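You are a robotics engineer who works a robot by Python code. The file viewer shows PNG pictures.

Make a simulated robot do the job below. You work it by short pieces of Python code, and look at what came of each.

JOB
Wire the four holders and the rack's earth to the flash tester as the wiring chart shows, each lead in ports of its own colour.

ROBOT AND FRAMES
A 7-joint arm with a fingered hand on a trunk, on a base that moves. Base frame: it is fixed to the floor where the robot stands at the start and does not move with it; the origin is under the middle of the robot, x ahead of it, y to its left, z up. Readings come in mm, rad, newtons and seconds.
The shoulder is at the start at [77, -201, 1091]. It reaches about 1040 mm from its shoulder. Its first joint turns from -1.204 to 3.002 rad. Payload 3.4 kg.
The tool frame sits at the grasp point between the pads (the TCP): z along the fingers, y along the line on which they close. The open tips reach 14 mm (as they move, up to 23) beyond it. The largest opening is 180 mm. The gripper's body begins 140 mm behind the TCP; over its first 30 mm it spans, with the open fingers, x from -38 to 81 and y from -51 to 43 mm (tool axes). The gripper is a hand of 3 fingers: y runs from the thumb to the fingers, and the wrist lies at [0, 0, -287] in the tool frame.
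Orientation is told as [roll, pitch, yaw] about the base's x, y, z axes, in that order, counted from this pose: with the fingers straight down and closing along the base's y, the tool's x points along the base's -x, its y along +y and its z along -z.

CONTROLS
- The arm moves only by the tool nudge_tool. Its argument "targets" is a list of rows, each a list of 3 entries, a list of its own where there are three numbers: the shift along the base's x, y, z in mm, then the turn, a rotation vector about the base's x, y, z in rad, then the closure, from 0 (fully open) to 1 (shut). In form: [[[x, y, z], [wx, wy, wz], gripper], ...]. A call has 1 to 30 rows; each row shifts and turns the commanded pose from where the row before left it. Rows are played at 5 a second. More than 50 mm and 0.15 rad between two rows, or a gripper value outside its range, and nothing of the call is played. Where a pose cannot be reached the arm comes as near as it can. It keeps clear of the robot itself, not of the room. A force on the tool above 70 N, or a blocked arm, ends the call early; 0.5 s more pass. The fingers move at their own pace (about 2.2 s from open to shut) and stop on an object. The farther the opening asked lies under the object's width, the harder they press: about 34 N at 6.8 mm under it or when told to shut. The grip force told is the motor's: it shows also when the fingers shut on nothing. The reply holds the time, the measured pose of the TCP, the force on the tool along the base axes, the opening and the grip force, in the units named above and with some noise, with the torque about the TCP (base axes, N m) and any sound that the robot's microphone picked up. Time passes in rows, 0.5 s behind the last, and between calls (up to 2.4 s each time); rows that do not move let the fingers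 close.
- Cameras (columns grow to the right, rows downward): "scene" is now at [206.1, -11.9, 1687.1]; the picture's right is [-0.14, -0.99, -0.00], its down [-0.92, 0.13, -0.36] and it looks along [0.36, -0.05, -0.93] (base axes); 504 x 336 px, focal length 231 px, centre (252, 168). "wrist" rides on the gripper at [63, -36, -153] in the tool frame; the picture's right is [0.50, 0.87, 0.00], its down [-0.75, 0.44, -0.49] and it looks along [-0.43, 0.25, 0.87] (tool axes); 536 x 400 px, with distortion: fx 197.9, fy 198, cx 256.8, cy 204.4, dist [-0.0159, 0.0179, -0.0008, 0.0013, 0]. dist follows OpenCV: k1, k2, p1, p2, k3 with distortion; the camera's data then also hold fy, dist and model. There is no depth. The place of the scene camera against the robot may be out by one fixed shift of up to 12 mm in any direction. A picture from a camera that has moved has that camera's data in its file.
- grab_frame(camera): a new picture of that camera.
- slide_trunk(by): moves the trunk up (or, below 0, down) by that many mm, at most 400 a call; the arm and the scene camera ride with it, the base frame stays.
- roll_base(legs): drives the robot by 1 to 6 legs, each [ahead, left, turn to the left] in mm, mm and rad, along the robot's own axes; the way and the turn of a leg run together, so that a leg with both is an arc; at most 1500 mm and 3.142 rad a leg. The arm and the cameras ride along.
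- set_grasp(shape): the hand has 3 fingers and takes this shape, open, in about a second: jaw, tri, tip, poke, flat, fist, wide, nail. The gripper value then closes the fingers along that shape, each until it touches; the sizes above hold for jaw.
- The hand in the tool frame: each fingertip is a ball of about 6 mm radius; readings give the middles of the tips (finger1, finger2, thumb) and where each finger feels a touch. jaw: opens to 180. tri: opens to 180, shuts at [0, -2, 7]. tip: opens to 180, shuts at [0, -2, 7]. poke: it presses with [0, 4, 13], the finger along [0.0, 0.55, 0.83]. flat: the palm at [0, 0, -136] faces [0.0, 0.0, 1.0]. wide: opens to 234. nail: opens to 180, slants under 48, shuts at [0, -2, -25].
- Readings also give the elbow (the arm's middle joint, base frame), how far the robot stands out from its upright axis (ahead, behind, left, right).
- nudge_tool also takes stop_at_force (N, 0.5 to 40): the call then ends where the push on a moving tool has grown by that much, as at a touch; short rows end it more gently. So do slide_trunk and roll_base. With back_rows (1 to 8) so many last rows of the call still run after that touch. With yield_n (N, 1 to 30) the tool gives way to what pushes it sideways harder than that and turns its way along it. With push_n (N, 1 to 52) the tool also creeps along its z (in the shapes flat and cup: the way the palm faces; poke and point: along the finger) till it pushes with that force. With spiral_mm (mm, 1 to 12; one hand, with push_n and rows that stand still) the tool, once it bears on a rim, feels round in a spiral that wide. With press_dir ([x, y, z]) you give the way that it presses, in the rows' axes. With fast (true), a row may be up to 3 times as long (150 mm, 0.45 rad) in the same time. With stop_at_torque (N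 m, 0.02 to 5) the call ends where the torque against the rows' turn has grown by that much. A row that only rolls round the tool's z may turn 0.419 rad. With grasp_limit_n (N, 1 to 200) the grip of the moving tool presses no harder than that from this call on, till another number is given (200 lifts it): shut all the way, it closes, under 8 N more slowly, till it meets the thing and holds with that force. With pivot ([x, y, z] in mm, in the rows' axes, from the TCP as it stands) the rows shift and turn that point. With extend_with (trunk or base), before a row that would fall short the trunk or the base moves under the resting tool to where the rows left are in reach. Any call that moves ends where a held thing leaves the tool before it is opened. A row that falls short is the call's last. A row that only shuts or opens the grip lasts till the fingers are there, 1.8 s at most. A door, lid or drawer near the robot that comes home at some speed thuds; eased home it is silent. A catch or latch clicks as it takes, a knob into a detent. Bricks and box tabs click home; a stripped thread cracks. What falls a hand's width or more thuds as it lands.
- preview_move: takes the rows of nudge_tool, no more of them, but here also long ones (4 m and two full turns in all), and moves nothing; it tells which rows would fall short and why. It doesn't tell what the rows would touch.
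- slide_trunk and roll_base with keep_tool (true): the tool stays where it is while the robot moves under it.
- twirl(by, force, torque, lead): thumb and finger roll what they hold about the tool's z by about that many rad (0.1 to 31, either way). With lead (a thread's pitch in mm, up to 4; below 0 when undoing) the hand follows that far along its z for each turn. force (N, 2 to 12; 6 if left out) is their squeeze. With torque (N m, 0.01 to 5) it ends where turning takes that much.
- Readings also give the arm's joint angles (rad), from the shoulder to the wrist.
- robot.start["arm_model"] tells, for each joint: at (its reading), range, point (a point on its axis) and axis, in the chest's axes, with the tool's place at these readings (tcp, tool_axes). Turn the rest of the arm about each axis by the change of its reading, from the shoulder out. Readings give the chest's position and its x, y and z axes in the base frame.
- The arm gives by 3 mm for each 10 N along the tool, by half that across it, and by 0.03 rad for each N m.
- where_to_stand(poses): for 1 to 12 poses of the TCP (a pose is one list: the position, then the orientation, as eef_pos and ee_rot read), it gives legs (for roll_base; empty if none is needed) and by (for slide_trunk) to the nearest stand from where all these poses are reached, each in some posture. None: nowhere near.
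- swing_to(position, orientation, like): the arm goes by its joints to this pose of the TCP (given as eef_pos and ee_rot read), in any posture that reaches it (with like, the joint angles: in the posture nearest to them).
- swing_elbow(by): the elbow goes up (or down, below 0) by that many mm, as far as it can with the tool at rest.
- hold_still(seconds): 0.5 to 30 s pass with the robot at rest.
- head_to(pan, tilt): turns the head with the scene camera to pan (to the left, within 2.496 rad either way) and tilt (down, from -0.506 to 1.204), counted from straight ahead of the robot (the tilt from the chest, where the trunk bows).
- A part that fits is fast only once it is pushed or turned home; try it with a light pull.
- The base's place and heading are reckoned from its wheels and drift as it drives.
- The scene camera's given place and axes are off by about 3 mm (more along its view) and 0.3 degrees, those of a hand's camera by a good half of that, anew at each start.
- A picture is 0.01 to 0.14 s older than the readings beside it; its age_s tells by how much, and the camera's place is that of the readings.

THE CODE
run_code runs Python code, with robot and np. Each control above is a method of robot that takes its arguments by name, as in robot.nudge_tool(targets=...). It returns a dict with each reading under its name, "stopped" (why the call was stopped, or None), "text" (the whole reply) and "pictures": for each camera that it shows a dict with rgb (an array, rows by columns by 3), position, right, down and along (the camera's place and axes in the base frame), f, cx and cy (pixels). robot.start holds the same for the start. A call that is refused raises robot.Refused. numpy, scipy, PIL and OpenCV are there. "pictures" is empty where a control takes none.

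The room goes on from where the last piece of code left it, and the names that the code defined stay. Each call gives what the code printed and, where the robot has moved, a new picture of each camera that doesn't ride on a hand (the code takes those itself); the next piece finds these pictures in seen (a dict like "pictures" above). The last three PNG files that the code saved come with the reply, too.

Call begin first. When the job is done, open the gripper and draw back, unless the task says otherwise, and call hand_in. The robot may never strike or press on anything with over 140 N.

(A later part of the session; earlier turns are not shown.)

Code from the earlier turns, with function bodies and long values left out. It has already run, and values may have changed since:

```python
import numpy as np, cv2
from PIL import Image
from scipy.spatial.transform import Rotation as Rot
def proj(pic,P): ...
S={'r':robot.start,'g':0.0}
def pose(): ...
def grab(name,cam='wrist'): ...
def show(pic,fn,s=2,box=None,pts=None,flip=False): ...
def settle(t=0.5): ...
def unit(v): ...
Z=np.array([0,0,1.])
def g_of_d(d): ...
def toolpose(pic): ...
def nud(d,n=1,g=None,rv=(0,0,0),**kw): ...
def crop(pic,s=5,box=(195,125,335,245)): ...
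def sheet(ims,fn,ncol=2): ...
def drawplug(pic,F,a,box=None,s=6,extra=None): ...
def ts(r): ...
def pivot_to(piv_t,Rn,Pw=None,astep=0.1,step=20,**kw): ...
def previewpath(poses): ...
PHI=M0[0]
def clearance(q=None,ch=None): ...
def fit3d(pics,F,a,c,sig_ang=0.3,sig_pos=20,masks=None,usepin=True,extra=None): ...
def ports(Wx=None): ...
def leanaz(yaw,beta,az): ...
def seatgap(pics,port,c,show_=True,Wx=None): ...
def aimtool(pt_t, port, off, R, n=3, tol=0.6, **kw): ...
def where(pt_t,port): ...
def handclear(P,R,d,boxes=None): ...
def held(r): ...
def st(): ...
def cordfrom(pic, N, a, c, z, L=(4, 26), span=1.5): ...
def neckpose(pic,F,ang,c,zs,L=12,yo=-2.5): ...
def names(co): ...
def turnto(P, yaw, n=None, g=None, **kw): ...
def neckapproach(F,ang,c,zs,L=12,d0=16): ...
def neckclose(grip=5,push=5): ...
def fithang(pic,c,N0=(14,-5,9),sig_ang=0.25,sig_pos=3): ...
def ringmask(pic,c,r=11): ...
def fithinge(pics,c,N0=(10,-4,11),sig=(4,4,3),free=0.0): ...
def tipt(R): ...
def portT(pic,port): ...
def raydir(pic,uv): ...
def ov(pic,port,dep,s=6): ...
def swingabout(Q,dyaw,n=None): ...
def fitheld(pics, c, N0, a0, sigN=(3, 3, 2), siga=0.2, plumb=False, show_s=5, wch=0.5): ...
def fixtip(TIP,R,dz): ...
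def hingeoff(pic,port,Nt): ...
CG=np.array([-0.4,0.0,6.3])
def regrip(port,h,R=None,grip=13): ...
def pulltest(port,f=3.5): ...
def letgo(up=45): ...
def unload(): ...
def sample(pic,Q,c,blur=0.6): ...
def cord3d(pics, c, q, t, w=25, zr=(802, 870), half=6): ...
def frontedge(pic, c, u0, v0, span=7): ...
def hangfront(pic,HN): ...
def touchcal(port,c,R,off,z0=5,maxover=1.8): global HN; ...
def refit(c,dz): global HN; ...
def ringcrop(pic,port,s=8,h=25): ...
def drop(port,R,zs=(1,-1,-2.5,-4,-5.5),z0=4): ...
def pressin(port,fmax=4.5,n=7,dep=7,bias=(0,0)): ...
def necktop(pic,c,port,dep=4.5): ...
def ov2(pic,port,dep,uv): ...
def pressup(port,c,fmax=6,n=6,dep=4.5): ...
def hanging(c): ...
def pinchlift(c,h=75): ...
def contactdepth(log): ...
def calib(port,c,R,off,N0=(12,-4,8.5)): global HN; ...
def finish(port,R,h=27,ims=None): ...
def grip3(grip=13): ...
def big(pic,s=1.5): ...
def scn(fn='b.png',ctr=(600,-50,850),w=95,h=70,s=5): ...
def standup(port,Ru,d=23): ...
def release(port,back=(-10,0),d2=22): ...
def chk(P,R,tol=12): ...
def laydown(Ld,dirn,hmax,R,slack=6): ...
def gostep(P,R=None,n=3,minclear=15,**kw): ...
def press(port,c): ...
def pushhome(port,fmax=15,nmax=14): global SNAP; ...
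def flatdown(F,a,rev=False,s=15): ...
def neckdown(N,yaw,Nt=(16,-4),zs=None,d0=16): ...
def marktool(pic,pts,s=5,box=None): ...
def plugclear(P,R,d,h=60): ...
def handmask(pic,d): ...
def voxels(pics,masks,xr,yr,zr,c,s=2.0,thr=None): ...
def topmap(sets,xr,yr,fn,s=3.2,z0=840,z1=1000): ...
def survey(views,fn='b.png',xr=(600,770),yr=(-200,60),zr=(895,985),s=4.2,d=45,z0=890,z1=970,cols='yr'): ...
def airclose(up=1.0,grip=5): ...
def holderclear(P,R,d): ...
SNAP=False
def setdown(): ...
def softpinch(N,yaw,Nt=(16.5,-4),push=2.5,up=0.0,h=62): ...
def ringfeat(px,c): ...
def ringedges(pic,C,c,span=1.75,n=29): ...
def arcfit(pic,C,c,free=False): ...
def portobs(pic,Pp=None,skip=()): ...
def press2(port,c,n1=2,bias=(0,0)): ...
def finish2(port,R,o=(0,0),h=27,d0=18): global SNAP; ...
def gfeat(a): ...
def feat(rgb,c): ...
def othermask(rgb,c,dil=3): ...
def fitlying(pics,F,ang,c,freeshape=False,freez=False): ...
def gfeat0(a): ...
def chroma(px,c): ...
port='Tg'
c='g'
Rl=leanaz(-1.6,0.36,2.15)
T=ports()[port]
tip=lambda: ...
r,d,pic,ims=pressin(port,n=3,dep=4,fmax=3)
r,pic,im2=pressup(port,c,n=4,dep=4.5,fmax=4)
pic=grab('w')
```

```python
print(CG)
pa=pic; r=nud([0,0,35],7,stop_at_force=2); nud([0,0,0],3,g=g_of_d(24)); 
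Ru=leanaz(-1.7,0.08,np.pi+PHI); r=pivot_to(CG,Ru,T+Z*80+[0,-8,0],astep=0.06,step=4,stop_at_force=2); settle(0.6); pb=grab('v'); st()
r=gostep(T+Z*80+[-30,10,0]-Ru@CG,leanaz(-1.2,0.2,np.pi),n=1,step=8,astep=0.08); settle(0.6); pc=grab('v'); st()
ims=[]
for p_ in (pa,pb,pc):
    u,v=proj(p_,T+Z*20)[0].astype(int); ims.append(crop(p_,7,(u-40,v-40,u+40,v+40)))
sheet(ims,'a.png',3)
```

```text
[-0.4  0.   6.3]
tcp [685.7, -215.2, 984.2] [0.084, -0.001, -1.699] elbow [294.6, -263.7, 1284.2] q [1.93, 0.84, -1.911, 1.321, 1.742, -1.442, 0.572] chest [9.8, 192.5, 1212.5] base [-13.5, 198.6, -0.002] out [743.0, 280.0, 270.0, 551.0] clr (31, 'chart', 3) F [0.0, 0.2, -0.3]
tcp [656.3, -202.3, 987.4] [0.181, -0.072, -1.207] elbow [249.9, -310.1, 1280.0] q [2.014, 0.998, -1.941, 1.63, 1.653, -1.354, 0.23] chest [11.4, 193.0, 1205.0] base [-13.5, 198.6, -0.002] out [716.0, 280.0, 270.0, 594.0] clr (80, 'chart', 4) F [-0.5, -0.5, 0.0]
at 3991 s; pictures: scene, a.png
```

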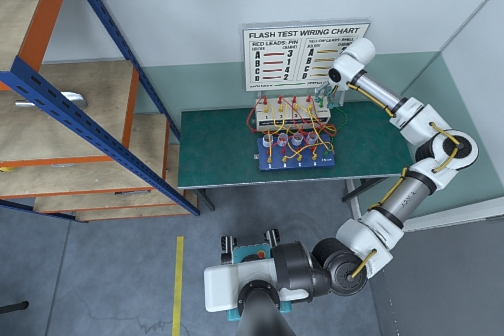

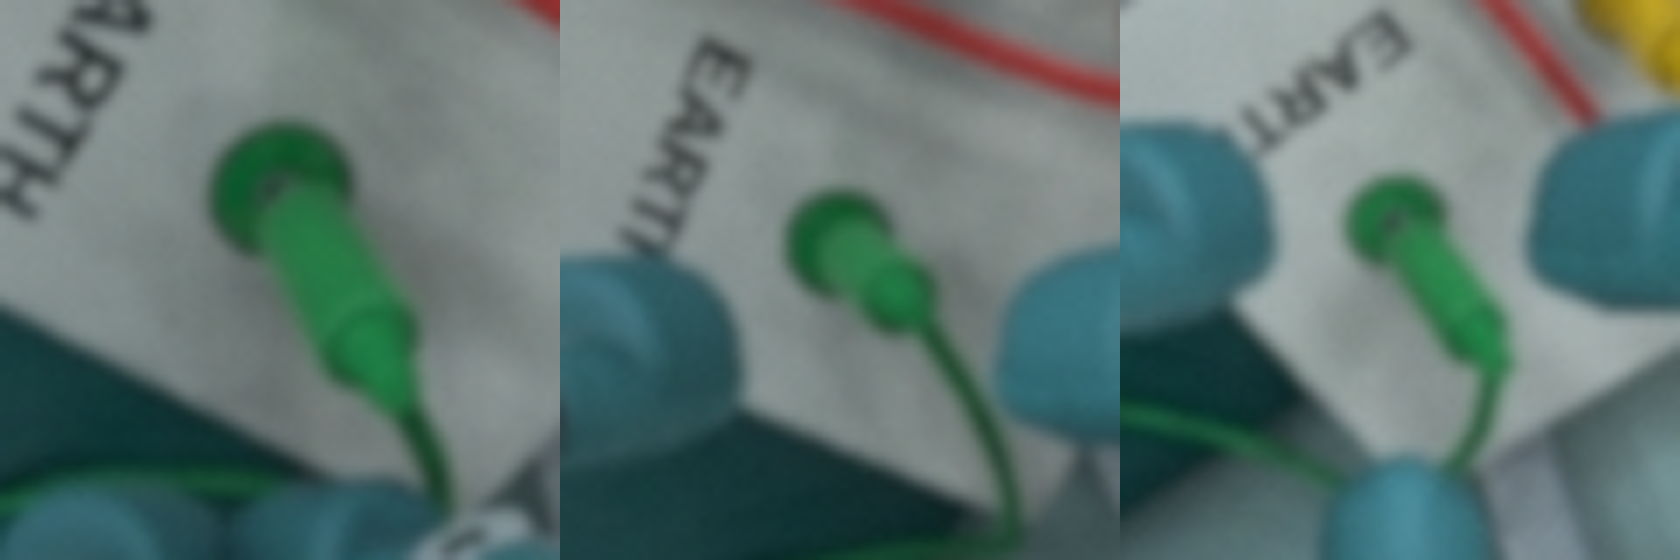

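```python
PP=[]
for p_ in (pa,pb,pc):
    Tp=portT(p_,port); q_=dict(p_); q_['position']=p_['position']+(T-Tp); PP.append(q_); print((Tp-T).round(1),[o[0] for o in portobs(p_)])
a0=unit([-0.15,-0.15,-1]); F0=T-a0*10
F3,a3,e3=fit3d(PP,F0,a0,'g',masks=[ringmask(q_,'g',10.5) for q_ in PP],usepin=False,extra=lambda F,a:(F+a*((T[2]-1-F[2])/a[2])-T)[:2]/0.4)
print(F3-T,a3,e3,'tilt',np.degrees(np.arccos(-a3[2])),'neck',(F3-40*a3-T).round(1),'tip',(F3+14*a3-T).round(1))
sheet([cv2.resize(drawplug(q_,F3,a3,s=6),(500,500)) for q_ in PP],'a.png',3)
```

```text
[-0.4  1.2 -0.2] ['Tg']
[ 0.4 -0.1  0.1] ['Tg']
[-0.9  1.1 -0.2] ['Tg']
[-1.08   3.054  8.502] [-0.184 -0.111 -0.977] 0.5759886608483725 tilt 12.37729663533158 neck [ 6.3  7.5 47.6] tip [-3.7  1.5 -5.2]
at 3991 s; pictures: a.png
```

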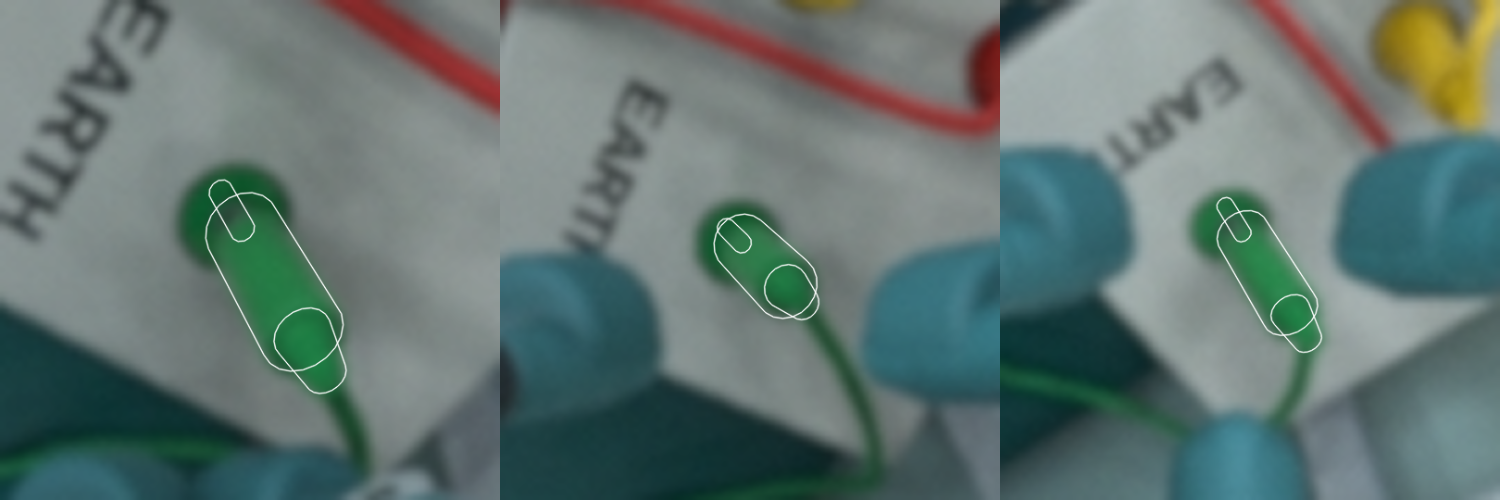

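```python
F3,a3,e3=fit3d(PP,F0,a0,'g',masks=[ringmask(q_,'g',10.5) for q_ in PP],usepin=False,extra=lambda F,a:np.tile((F+a*((T[2]-1.5-F[2])/a[2])-T)[:2]/0.4,150))
print(F3-T,a3,e3,'tilt',np.degrees(np.arccos(-a3[2])),'neck',(F3-40*a3-T).round(1),'tip',(F3+14*a3-T).round(1),'grip',(F3-19*a3-T).round(1))
sheet([cv2.resize(drawplug(q_,F3,a3,s=6),(500,500)) for q_ in PP],'a.png',3)
for q_ in PP[1:]: pass
```

```text
[1.119 1.757 9.051] [-0.104 -0.162 -0.981] 0.5362145454667612 tilt 11.122269066960097 neck [ 5.3  8.3 48.3] tip [-0.3 -0.5 -4.7] grip [ 3.1  4.8 27.7]
at 3991 s; pictures: a.png
```

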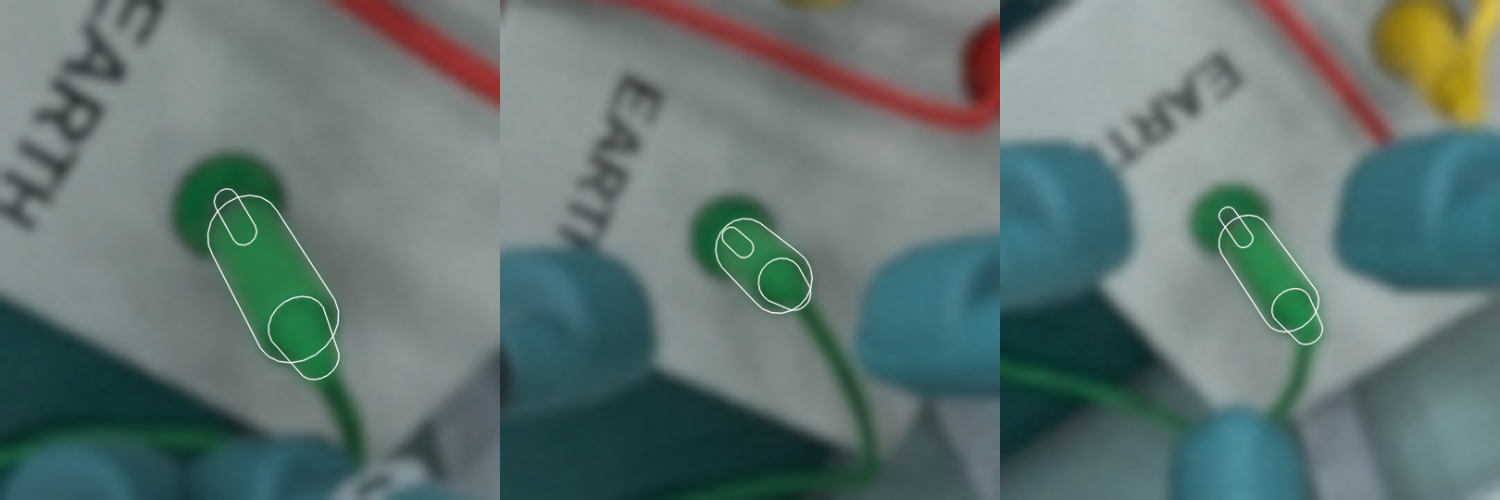

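```python
Ru=leanaz(-1.82,0.06,np.pi+PHI); print(plugclear(T+Z*17-Ru@CG,Ru,21,h=48),handclear(T+[3,5,28]-Ru@CG,Ru,21,boxes=['chart']),plugclear(T+[3,5,28]-Ru@CG,Ru,21,h=48))
r=pivot_to(CG,Ru,T+np.array([6,7,78]),astep=0.07,step=6,stop_at_force=3); nud([0,0,0],2,g=g_of_d(21)); st()
def view(pic):
    Tp=portT(pic,port); u,v=proj(pic,Tp+Z*25)[0].astype(int); return cv2.resize(drawplug(pic,F3-T+Tp,a3,box=(u-40,v-40,u+40,v+40),s=6),(450,450))
ims=[]
for o_ in ([6,7.5,64],[5.5,7,50],[4.5,6,39]):
    d,pic=aimtool(CG,port,np.array(o_,float),Ru,n=3); print(d.round(1),S['r']['force'],[o[0] for o in portobs(pic)],clearance()); ims.append(view(pic))
sheet(ims,'a.png',3)
```

```text
(8.9, '4r') (15.8, 'chart') (8.2, '4r')
tcp [692.4, -200.3, 984.6] [0.056, 0.017, -1.816] elbow [305.3, -253.4, 1284.0] q [1.936, 0.787, -1.915, 1.262, 1.782, -1.464, 0.675] chest [11.4, 193.6, 1208.4] base [-13.5, 198.6, -0.002] out [757.0, 280.0, 270.0, 537.0] clr (18, 'chart', 3) F [-0.6, -0.5, 0.5]
[ 0.9 -1.3 -1.2] [-0.4, 0.3, -0.1] [] (20, 'chart', 3)
[ 0.2 -0.2 -0.7] [-0.7, -0.3, 0.6] [] (20, 'chart', 3)
[-1.4 -0.2 -1.1] [0.6, 1.2, 0.8] ['Tg'] (23, 'chart', 3)
at 4000 s; pictures: scene, a.png
```

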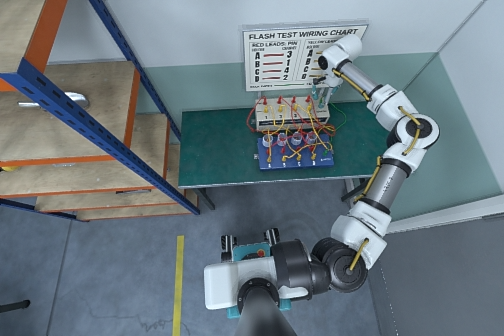

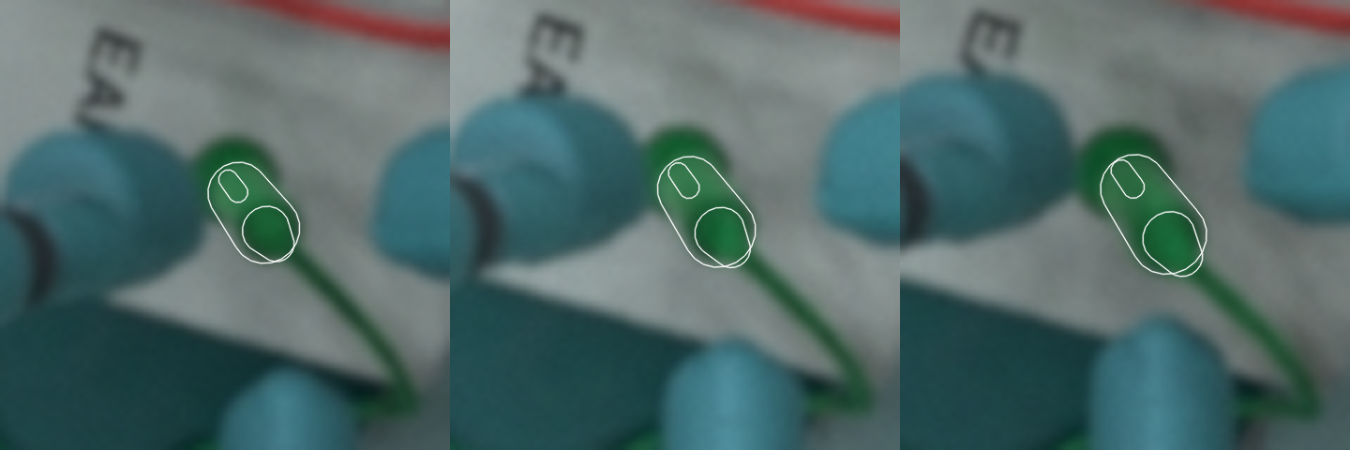

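```python
d,pic=aimtool(CG,port,np.array([3.0,4.2,28.]),Ru,n=3); print(d.round(1),S['r']['force'],[o[0] for o in portobs(pic)]); ims=[view(pic)]
nud([0,0,0],2,g=g_of_d(16)); ims.append(view(grab('q'))); r=nud([0,0,0],4,g=1.0,grasp_limit_n=3); ts(r); ims.append(view(grab('q')))
sheet(ims,'a.png',3); print(where(CG,port)[0])
```

```text
[ 0.4 -0.2 -1. ] [0.4, 0.7, -0.1] ['Tg']
F [-0.6, 0.1, -0.7] w 8.8 gf 2.8 tips [[9, 6, 6], [-9, 5, 7], [0, -12, 7]] touch [[5.2, 3.0, 5.7], [-4.8, 2.9, 8.5], [0.0, -5.5, 7.9]] 
[ 4.388  2.562 27.375]
at 4004 s; pictures: scene, a.png
```

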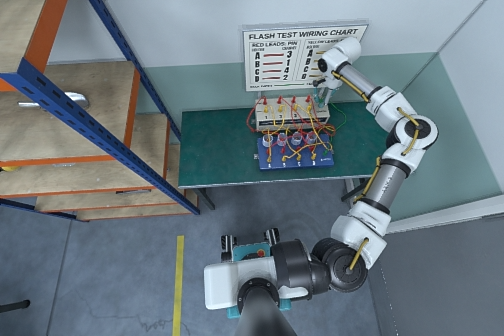

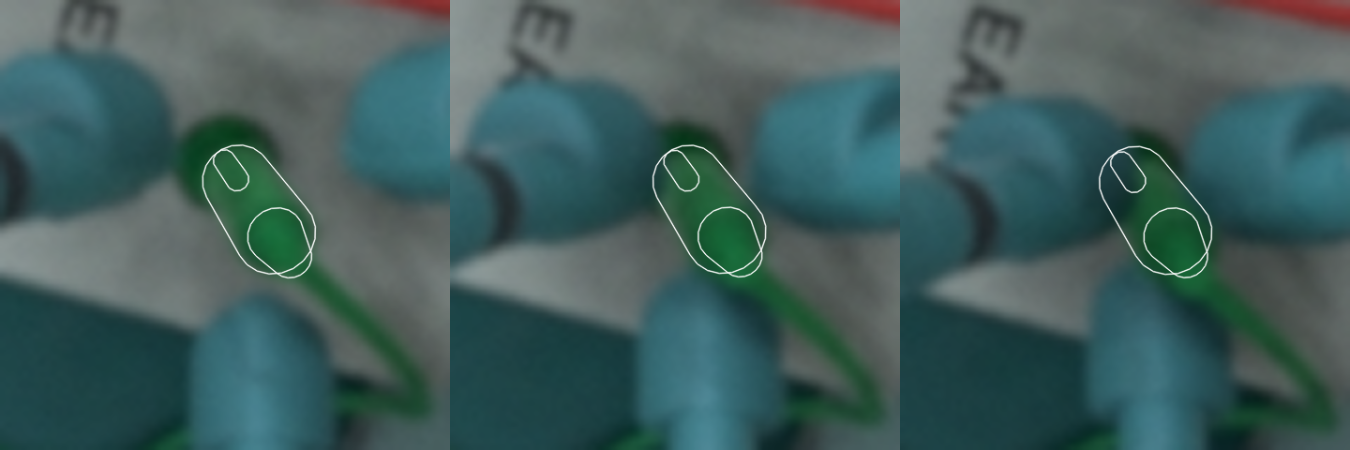

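```python
r=nud([0,0,-0.8],2); r=settle(0.5); P_,R_=toolpose(grab('q')); piv=R_.T@(T-Z*2-P_)
rv=np.cross(-a3,Z); rv=rv/np.linalg.norm(rv)*0.08
r=pivot_to(piv,Rot.from_rotvec(rv).as_matrix()@pose()[1],astep=0.016,stop_at_force=4); r=settle(0.5); d,pic=where(CG,port); print(d.round(1)); ts(r); ims=[ov(pic,port,5)]
for i in range(3):
    if np.hypot(*d[:2])<0.7: break
    sh=-d[:2]*min(0.8,1.5/np.hypot(*d[:2])); r=nud([*sh,-0.5 if r['force'][2]<2 else 0],3,stop_at_force=4); r=settle(0.5); d,pic=where(CG,port); print(d.round(1)); ts(r); ims.append(ov(pic,port,5))
sheet([cv2.resize(i,(400,400)) for i in ims],'a.png',4); st()
```

```text
[ 1.1  1.8 27.5]
F [0.3, -1.0, 0.6] w 8.9 gf 3.3 tips [[9, 6, 6], [-9, 5, 7], [0, -12, 7]] touch [[6.1, 3.0, 6.1], [-4.5, 3.2, 8.2], [0.0, -6.6, 8.4]] 
[-0.4 -0.2 26.6]
F [-0.1, -0.2, 1.3] w 8.4 gf 3.3 tips [[9, 4, 7], [-9, 6, 8], [0, -12, 7]] touch [[6.1, 2.4, 7.4], [-5.3, 2.8, 8.3], [0.6, -6.2, 7.9]] 
tcp [684.8, -211.2, 932.5] [0.083, 0.089, -1.819] elbow [291.0, -280.6, 1262.3] q [1.838, 0.878, -1.89, 1.332, 1.754, -1.332, 0.67] chest [10.0, 192.9, 1214.6] base [-13.5, 198.6, -0.002] out [741.0, 280.0, 270.0, 560.0] clr (34, 'chart', 3) F [-0.1, -0.2, 1.3]
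at 4009 s; pictures: scene, a.png
```

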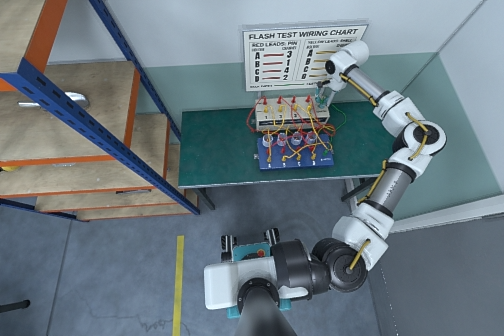

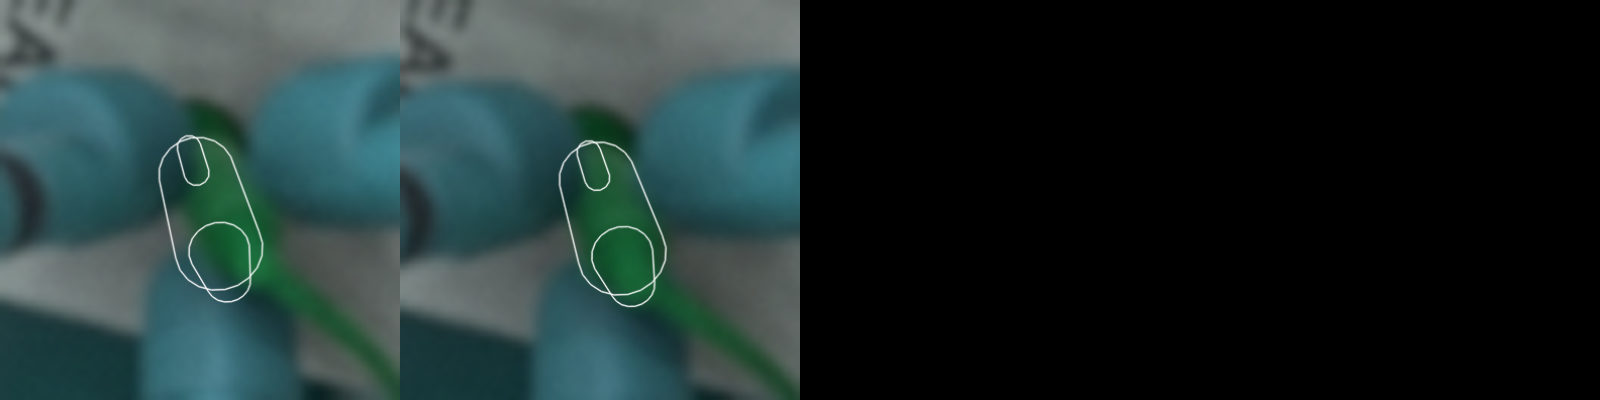

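```python
r=nud([0,0,0],3,g=1.0,grasp_limit_n=6); r=nud([0,0,0],3,g=1.0,grasp_limit_n=13); ts(r); ims=[ov(grab('q'),port,5)]
r,d0_,d,pic=pushhome(port); ims.append(ov(pic,port,14)); sheet([cv2.resize(i,(450,450)) for i in ims],'a.png',2); ts(r)
if SNAP:
    r=release(port,back=(-8,0),d2=18); pic=grab('w'); show(pic,'b.png',2); sheet(seatgap([pic],port,c),'c.png',2)
st()
```

```text
F [-0.2, -0.1, -1.4] w 9.8 gf 13.1 tips [[8, 6, 7], [-7, 5, 7], [0, -9, 7]] touch [[5.1, 3.4, 6.1], [-5.0, 2.0, 7.4], [0.1, -6.4, 6.9]] 
start [ 1.6  0.8 26.2] [-1.3, -0.3, -0.1]
27.0/1.9 24.9/3.7 22.2/2.5 22.3/6.4 19.9/7.6 18.4/11.3 15.9/8.8* 14.2/12.4 13.9/14.0 13.3/15.8 snap True side [0.8, 0.0] [ 0.2 -0.6]
F [0.8, 0.0, 15.8] w 10.8 gf 13.5 tips [[8, 4, 6], [-9, 5, 6], [0, -10, 6]] touch [[4.9, 3.6, 6.1], [-5.0, 2.8, 5.9], [-0.7, -6.2, 6.4]] 
[0.7, -0.1, -0.1] 
[0.0, 0.1, -0.3] 
[-1.0, -0.2, -0.1] 
tcp [673.1, -214.5, 999.4] [0.084, 0.093, -1.821] elbow [274.8, -290.8, 1284.5] q [1.927, 0.909, -1.847, 1.37, 1.77, -1.447, 0.684] chest [9.3, 193.2, 1215.2] base [-13.5, 198.6, -0.002] out [733.0, 280.0, 270.0, 568.0] clr (47, 'chart', 3) F [-1.0, -0.2, -0.1]
at 4035 s; pictures: scene, a.png, b.png, c.png
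```

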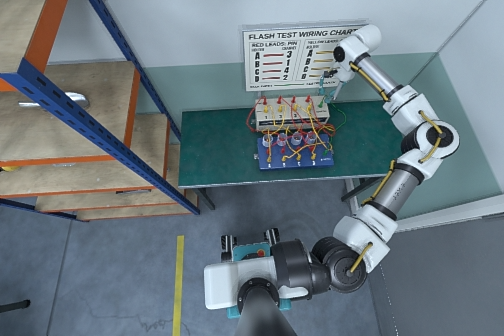

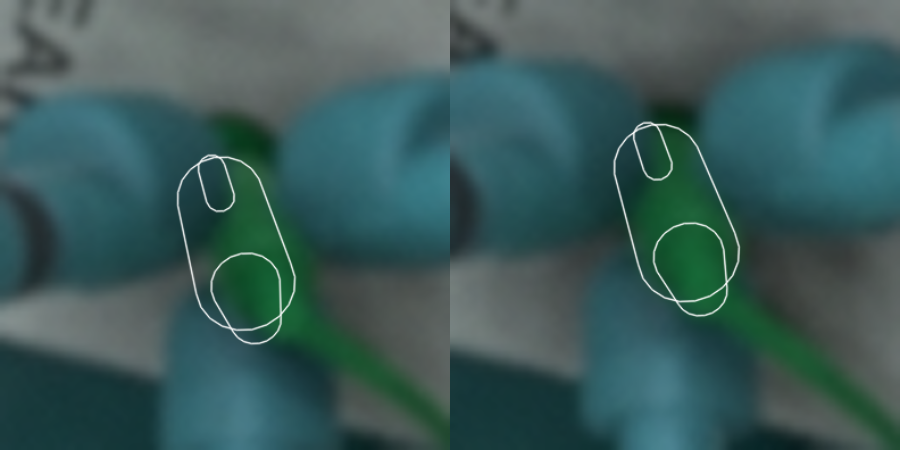

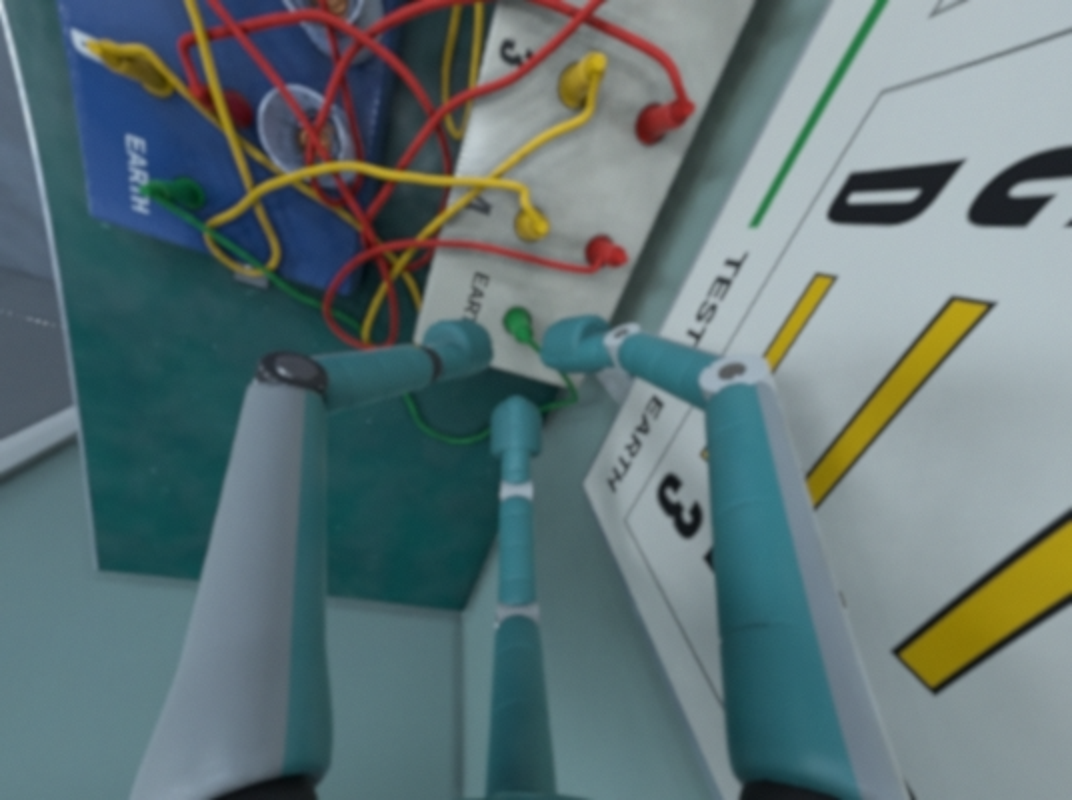

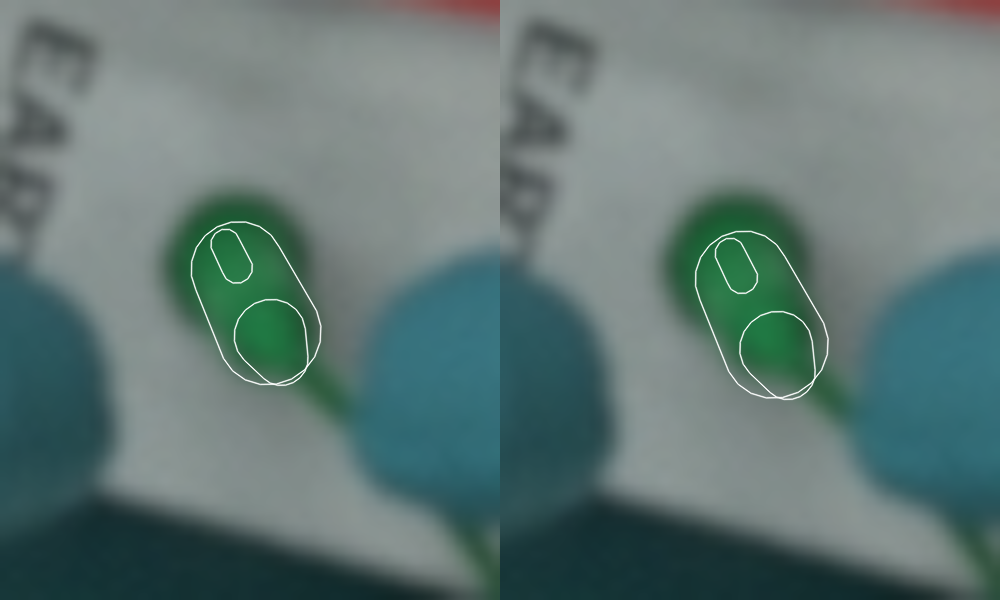

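```python
ARC=set()
r=gostep([620,-215,1050],leanaz(-1.2,0.15,np.pi),n=1,step=20,g=g_of_d(60))
Rv=leanaz(-0.6,0.75,np.pi+PHI); VV=[]
for y_ in (-190,-90,20):
    P_=np.array([650,y_,1015.]); print(handclear(P_,Rv,60),plugclear(P_,Rv,60,h=60))
r=gostep([620,-190,1040],Rv,n=3,step=20,astep=0.1,stop_at_force=3); settle(0.6); VV.append(grab('v')); st(); show(VV[-1],'a.png',2,flip=True)
```

```text
(48.3, 'chart') (38.5, '4y')
(55.6, 'chart') (43.9, '4y')
(63.5, 'chart') (52.0, '2y')
tcp [619.7, -189.1, 1040.4] [0.451, -0.628, -0.748] elbow [117.2, -375.8, 1239.2] q [1.95, 1.398, -1.95, 2.236, 0.922, -1.059, 0.052] chest [6.3, 193.6, 1219.7] base [-13.5, 198.6, -0.002] out [690.0, 280.0, 270.0, 657.0] clr (167, 'sidewall', 0) F [-1.0, -0.2, -0.1]
at 4041 s; pictures: scene, a.png
```

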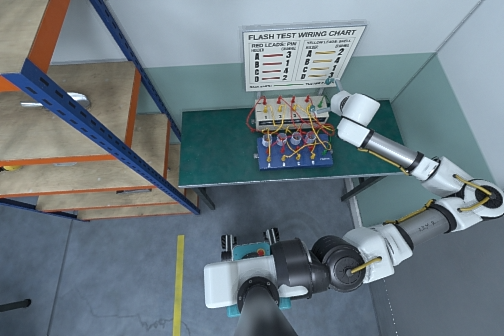

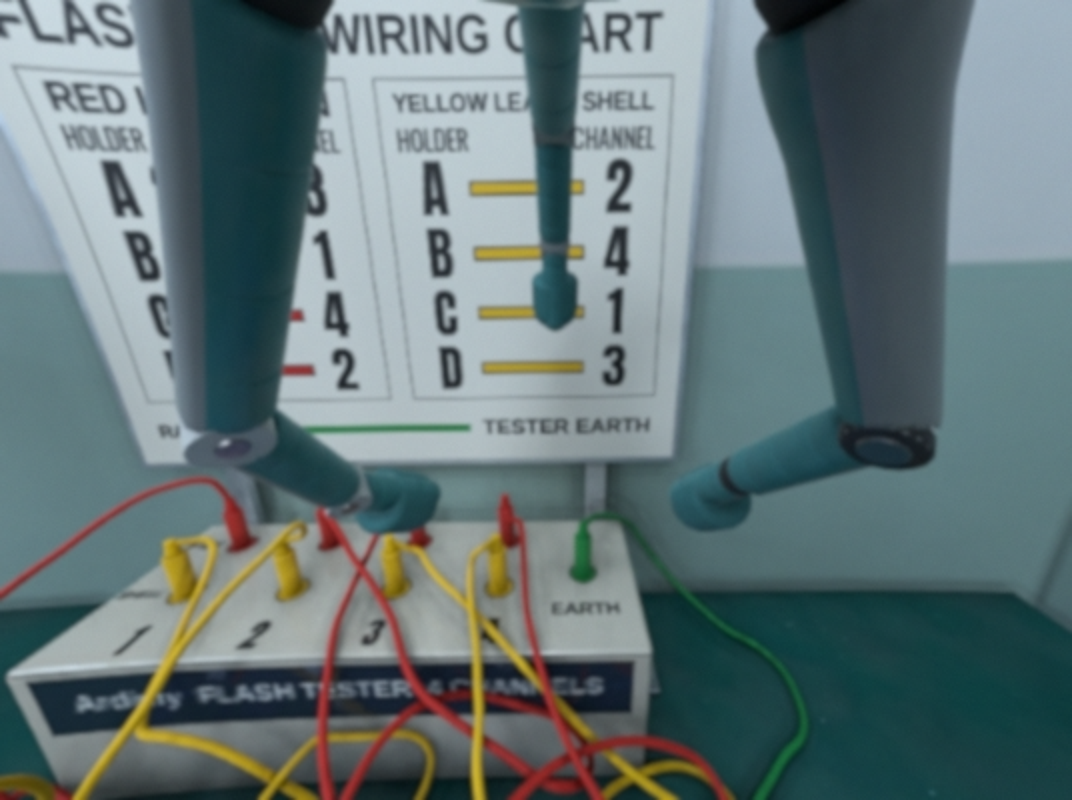

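```python
VV=[]
for y_ in (-165,-60,30):
    r=gostep([660,y_,1012],Rv,n=2,step=20,stop_at_force=3,minclear=30); settle(0.6); VV.append(grab('v')); st()
Image.fromarray(np.vstack([cv2.resize(p_['rgb'][::-1,::-1][215:345,130:420],None,fx=4,fy=4,interpolation=cv2.INTER_CUBIC) for p_ in VV])).save('a.png')
def seatsheet(pics,names,fn,cols=5):
    ims=[]
    for n in names:
        T_=ports()[n]; best=min(pics,key=lambda p_:abs(proj(p_,T_)[0][0]-257)); u,v=proj(best,T_+Z*20)[0].astype(int)
        im=np.ascontiguousarray(drawplug(best,T_,-Z,box=(u-18,v-30,u+18,v+30),s=8)[::-1,::-1]); cv2.putText(im,n,(5,25),0,0.9,(255,255,255),2); ims.append(im)
    sheet(ims,fn,cols)
seatsheet(VV,['1r','2r','3r','4r','Tg','1y','2y','3y','4y'],'b.png')
```

```text
tcp [658.6, -163.0, 1011.2] [0.436, -0.626, -0.74] elbow [165.4, -360.5, 1242.8] q [1.871, 1.269, -1.96, 2.142, 0.859, -1.023, 0.138] chest [6.7, 193.9, 1219.7] base [-13.5, 198.6, -0.002] out [728.0, 280.0, 270.0, 643.0] clr (155, 'chart', 4) F [0.1, -0.6, 0.0]
tcp [662.5, -60.1, 1010.4] [0.441, -0.626, -0.748] elbow [232.3, -324.0, 1257.8] q [1.827, 1.061, -1.939, 2.185, 0.782, -1.155, 0.384] chest [6.7, 194.8, 1222.5] base [-13.5, 198.6, -0.002] out [733.0, 280.0, 270.0, 605.0] clr (156, 'chart', 4) F [-0.8, 0.2, 0.9]
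tcp [659.6, 30.9, 1009.6] [0.445, -0.635, -0.743] elbow [292.4, -277.0, 1260.9] q [1.829, 0.866, -1.927, 2.204, 0.775, -1.269, 0.557] chest [8.7, 194.0, 1216.9] base [-13.5, 198.6, -0.002] out [729.0, 280.0, 270.0, 557.0] clr (166, 'chart', 4) F [0.2, -0.3, -0.3]
at 4056 s; pictures: scene, a.png, b.png
```

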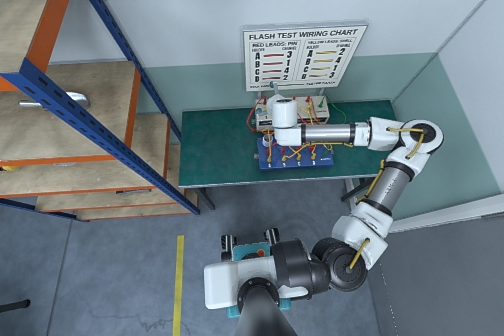

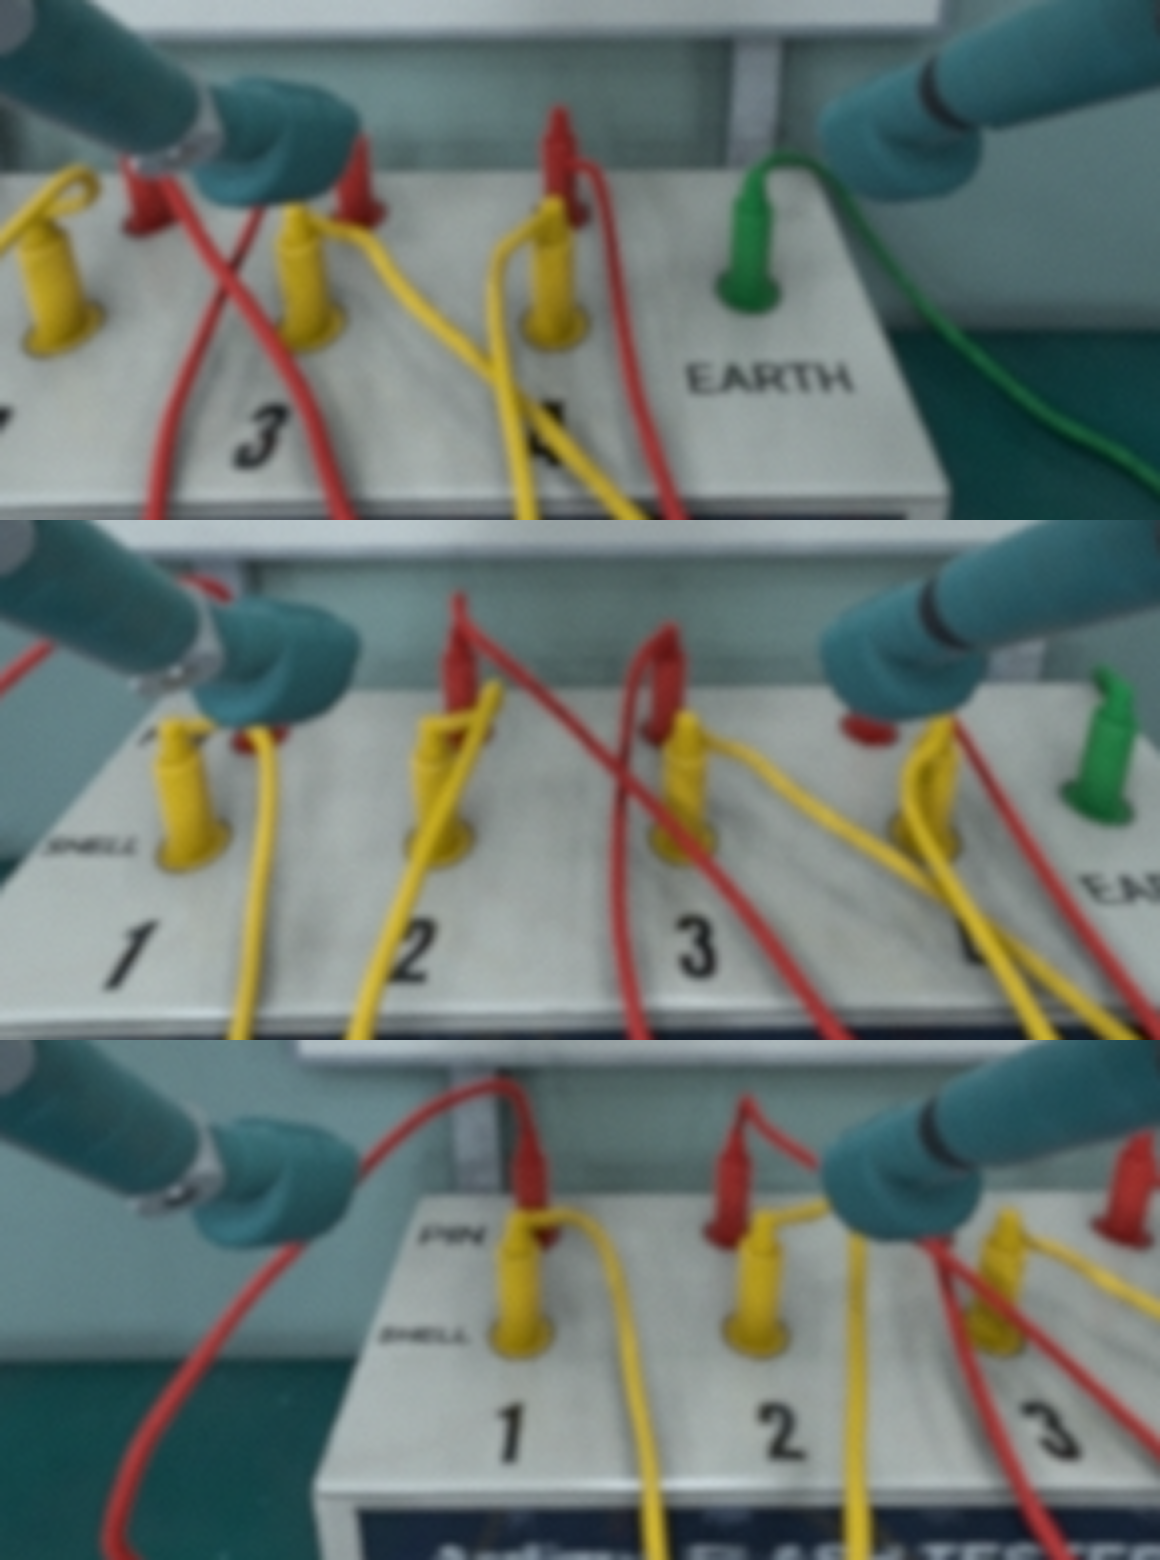

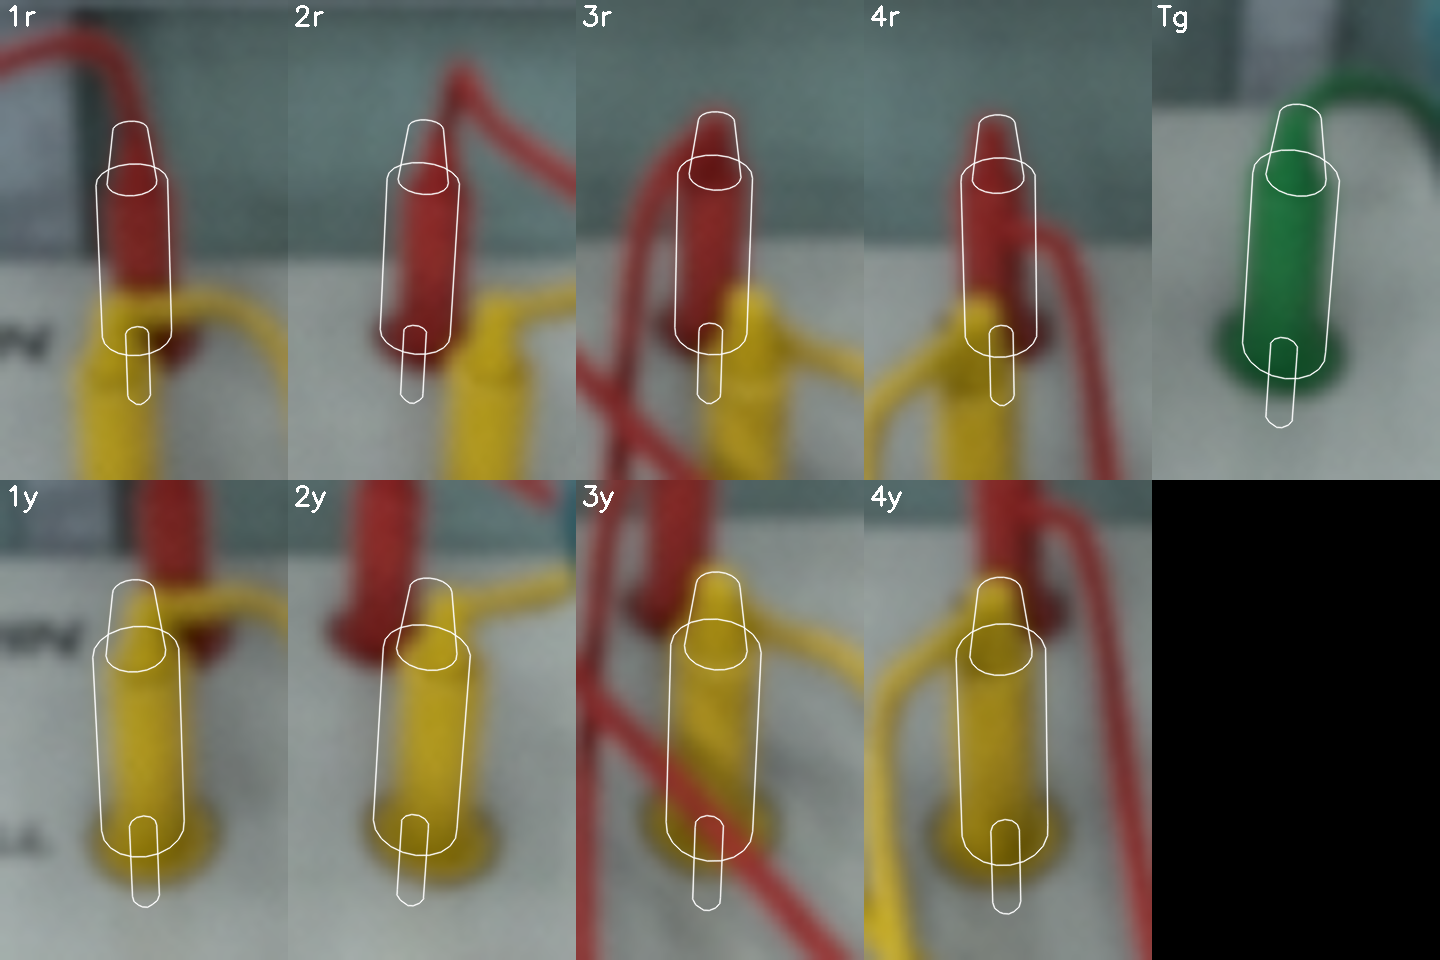

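```python
r=gostep([675,110,1005],Rv,n=2,step=20,stop_at_force=3,minclear=30); settle(0.6); p1=grab('v'); st()
r=gostep([665,75,1005],Rv,n=1,step=20,stop_at_force=3,minclear=30); settle(0.6); p2=grab('v')
ims=[]
for p_ in (p1,p2):
    for n in ('1r','2r'):
        T_=ports()[n]; u,v=proj(p_,T_+Z*20)[0].astype(int); im=np.ascontiguousarray(drawplug(p_,T_,-Z,box=(u-18,v-28,u+18,v+28),s=10)[::-1,::-1]); cv2.putText(im,n,(5,25),0,0.9,(255,255,255),2); ims.append(im)
sheet(ims,'a.png',4)
r=gostep([520,60,1010],leanaz(-0.6,0.6,np.pi+PHI),n=2,step=20,stop_at_force=3,minclear=30); st()
Rw=leanaz(-0.6,0.55,np.pi+PHI); print(previewpath([([440,50,950],Rw),([430,-60,950],Rw),([420,-165,950],Rw)])); print(handclear(np.array([440,50,950]),Rw,60),plugclear(np.array([440,50,950]),Rw,60,h=60))
```

```text
tcp [676.8, 110.9, 1005.8] [0.443, -0.629, -0.743] elbow [343.5, -212.5, 1263.7] q [1.815, 0.651, -1.906, 2.103, 0.808, -1.325, 0.653] chest [8.5, 194.1, 1213.3] base [-13.5, 198.6, -0.002] out [745.0, 280.0, 270.0, 491.0] clr (156, 'chart', 4) F [1.1, 0.0, -0.2]
tcp [518.2, 62.0, 1009.4] [0.326, -0.502, -0.684] elbow [294.9, -242.4, 1084.2] q [1.115, 0.749, -1.051, 2.515, 0.827, -1.969, 0.419] chest [8.2, 193.8, 1215.5] base [-13.5, 198.6, -0.002] out [592.0, 280.0, 270.0, 528.0] clr (210, 'rackbody', 1) F [0.2, -0.8, 0.3]
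would fall short: row 1, 2, 3 (row 1: joint 4, 6 at its end (1 is at the shoulder); short by 95.0 mm and 0.035 rad; another posture of the arm reaches the last pose; with extend_with the robot looks for a place from which the rows are in reach)

(84.3, 'rackbody') (45.3, 'By')
at 4072 s; pictures: scene, a.png
```

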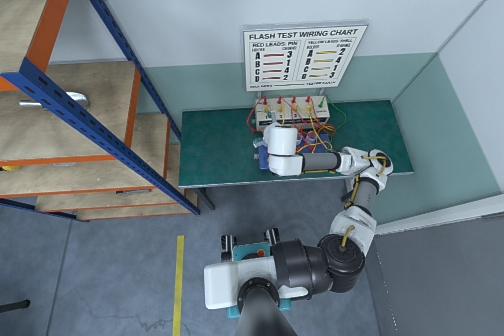

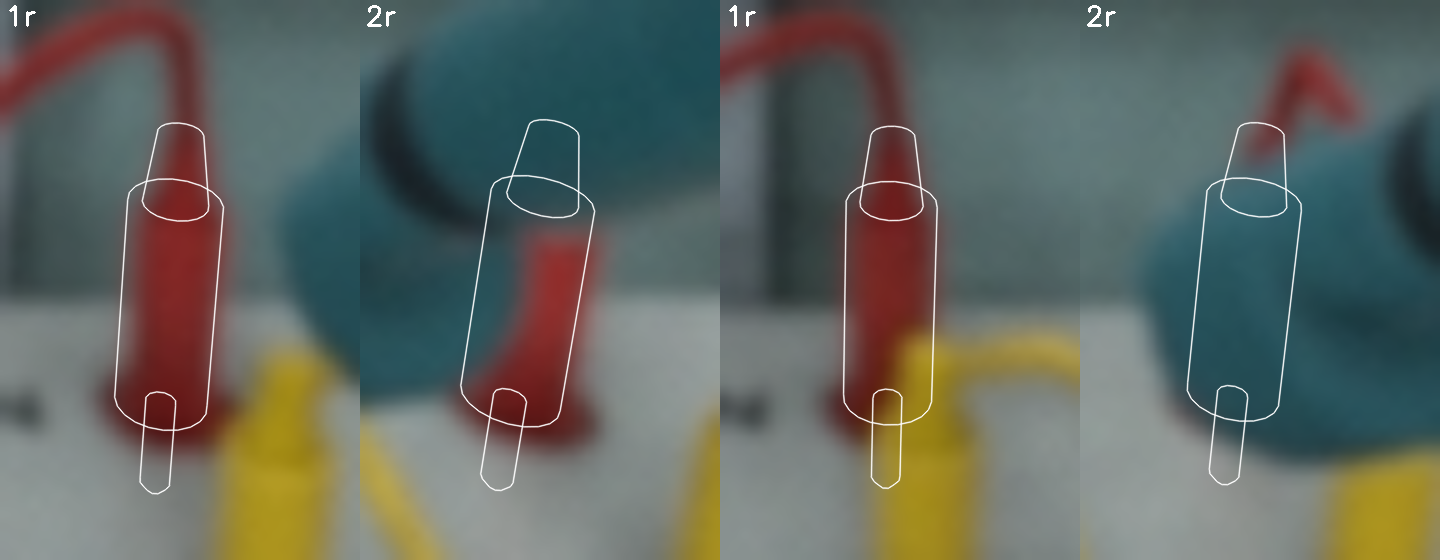

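```python
Rw=leanaz(-0.6,0.05,np.pi+PHI)
r=gostep([520,60,1010],Rw,n=3,step=20,stop_at_force=3,minclear=30); st()
pts=[[395,55,915],[390,-40,915],[385,-150,915]]
print(previewpath([([400,60,980],Rw)]+[(p_,Rw) for p_ in pts])); print([(handclear(np.array(p_),Rw,45),plugclear(np.array(p_),Rw,45,h=55)) for p_ in pts])
```

```text
tcp [522.0, 60.2, 1007.4] [0.03, -0.041, -0.601] elbow [327.6, -240.4, 1194.0] q [1.524, 0.747, -1.234, 2.079, 1.583, -1.829, 0.342] chest [8.1, 195.5, 1216.7] base [-13.5, 198.6, -0.002] out [617.0, 280.0, 270.0, 522.0] clr (205, 'chart', 3) F [0.6, -0.3, 0.3]
would fall short: row 3 (row 3: joint 4, 6 at its end (1 is at the shoulder); short by 78.0 mm and 0.0 rad; another posture of the arm reaches the last pose; with extend_with the robot looks for a place from which the rows are in reach)

[((64.9, 'rackbody'), (26.4, 'Ay')), ((64.9, 'rackbody'), (28.6, 'Cy')), ((64.9, 'rackbody'), (23.3, 'Dy'))]
at 4076 s; pictures: scene
```

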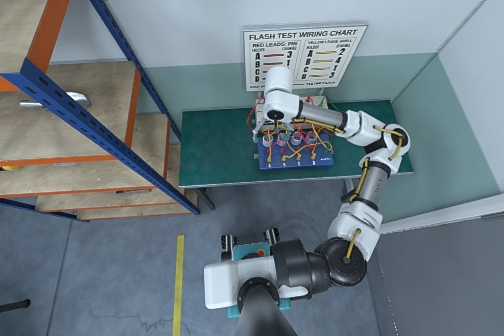

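```python
VR=[]
pts=[[410,75,930],[445,-45,955],[405,-185,930]]
print(previewpath([([430,70,980],Rw),(pts[0],Rw),([445,40,965],Rw),(pts[1],Rw),([440,-150,960],Rw),(pts[2],Rw)]))
r=gostep([430,70,980],Rw,n=2,step=20,g=g_of_d(45),stop_at_force=3); r=gostep(pts[0],Rw,n=1,step=15,stop_at_force=3); settle(0.6); VR.append(grab('v'))
r=gostep([445,40,965],Rw,n=1,step=15,stop_at_force=3); r=gostep(pts[1],Rw,n=2,step=15,stop_at_force=3); settle(0.6); VR.append(grab('v')); st()
r=gostep([440,-150,960],Rw,n=2,step=15,stop_at_force=3); r=gostep(pts[2],Rw,n=1,step=15,stop_at_force=3); settle(0.6); VR.append(grab('v')); st()
Image.fromarray(np.vstack([cv2.resize(p_['rgb'][::-1,::-1][130:270,90:470],None,fx=3.5,fy=3.5,interpolation=cv2.INTER_CUBIC) for p_ in VR])).save('a.png')
```

```text
every row is in reach

tcp [442.2, -45.0, 952.8] [0.028, -0.048, -0.599] elbow [209.6, -337.4, 1194.1] q [1.456, 1.129, -1.312, 2.368, 1.539, -1.686, 0.251] chest [7.6, 195.1, 1218.3] base [-13.5, 198.6, -0.002] out [534.0, 280.0, 270.0, 613.0] clr (189, 'rack', 4) F [0.2, -0.1, 0.8]
tcp [405.1, -184.0, 928.6] [0.029, -0.045, -0.602] elbow [82.2, -381.6, 1211.2] q [1.349, 1.496, -1.295, 2.367, 1.511, -1.557, -0.106] chest [6.5, 192.1, 1218.1] base [-13.5, 198.6, -0.002] out [496.0, 280.0, 270.0, 663.0] clr (156, 'sidewall', 0) F [0.0, 0.4, -0.5]
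at 4101 s; pictures: scene, a.png
```

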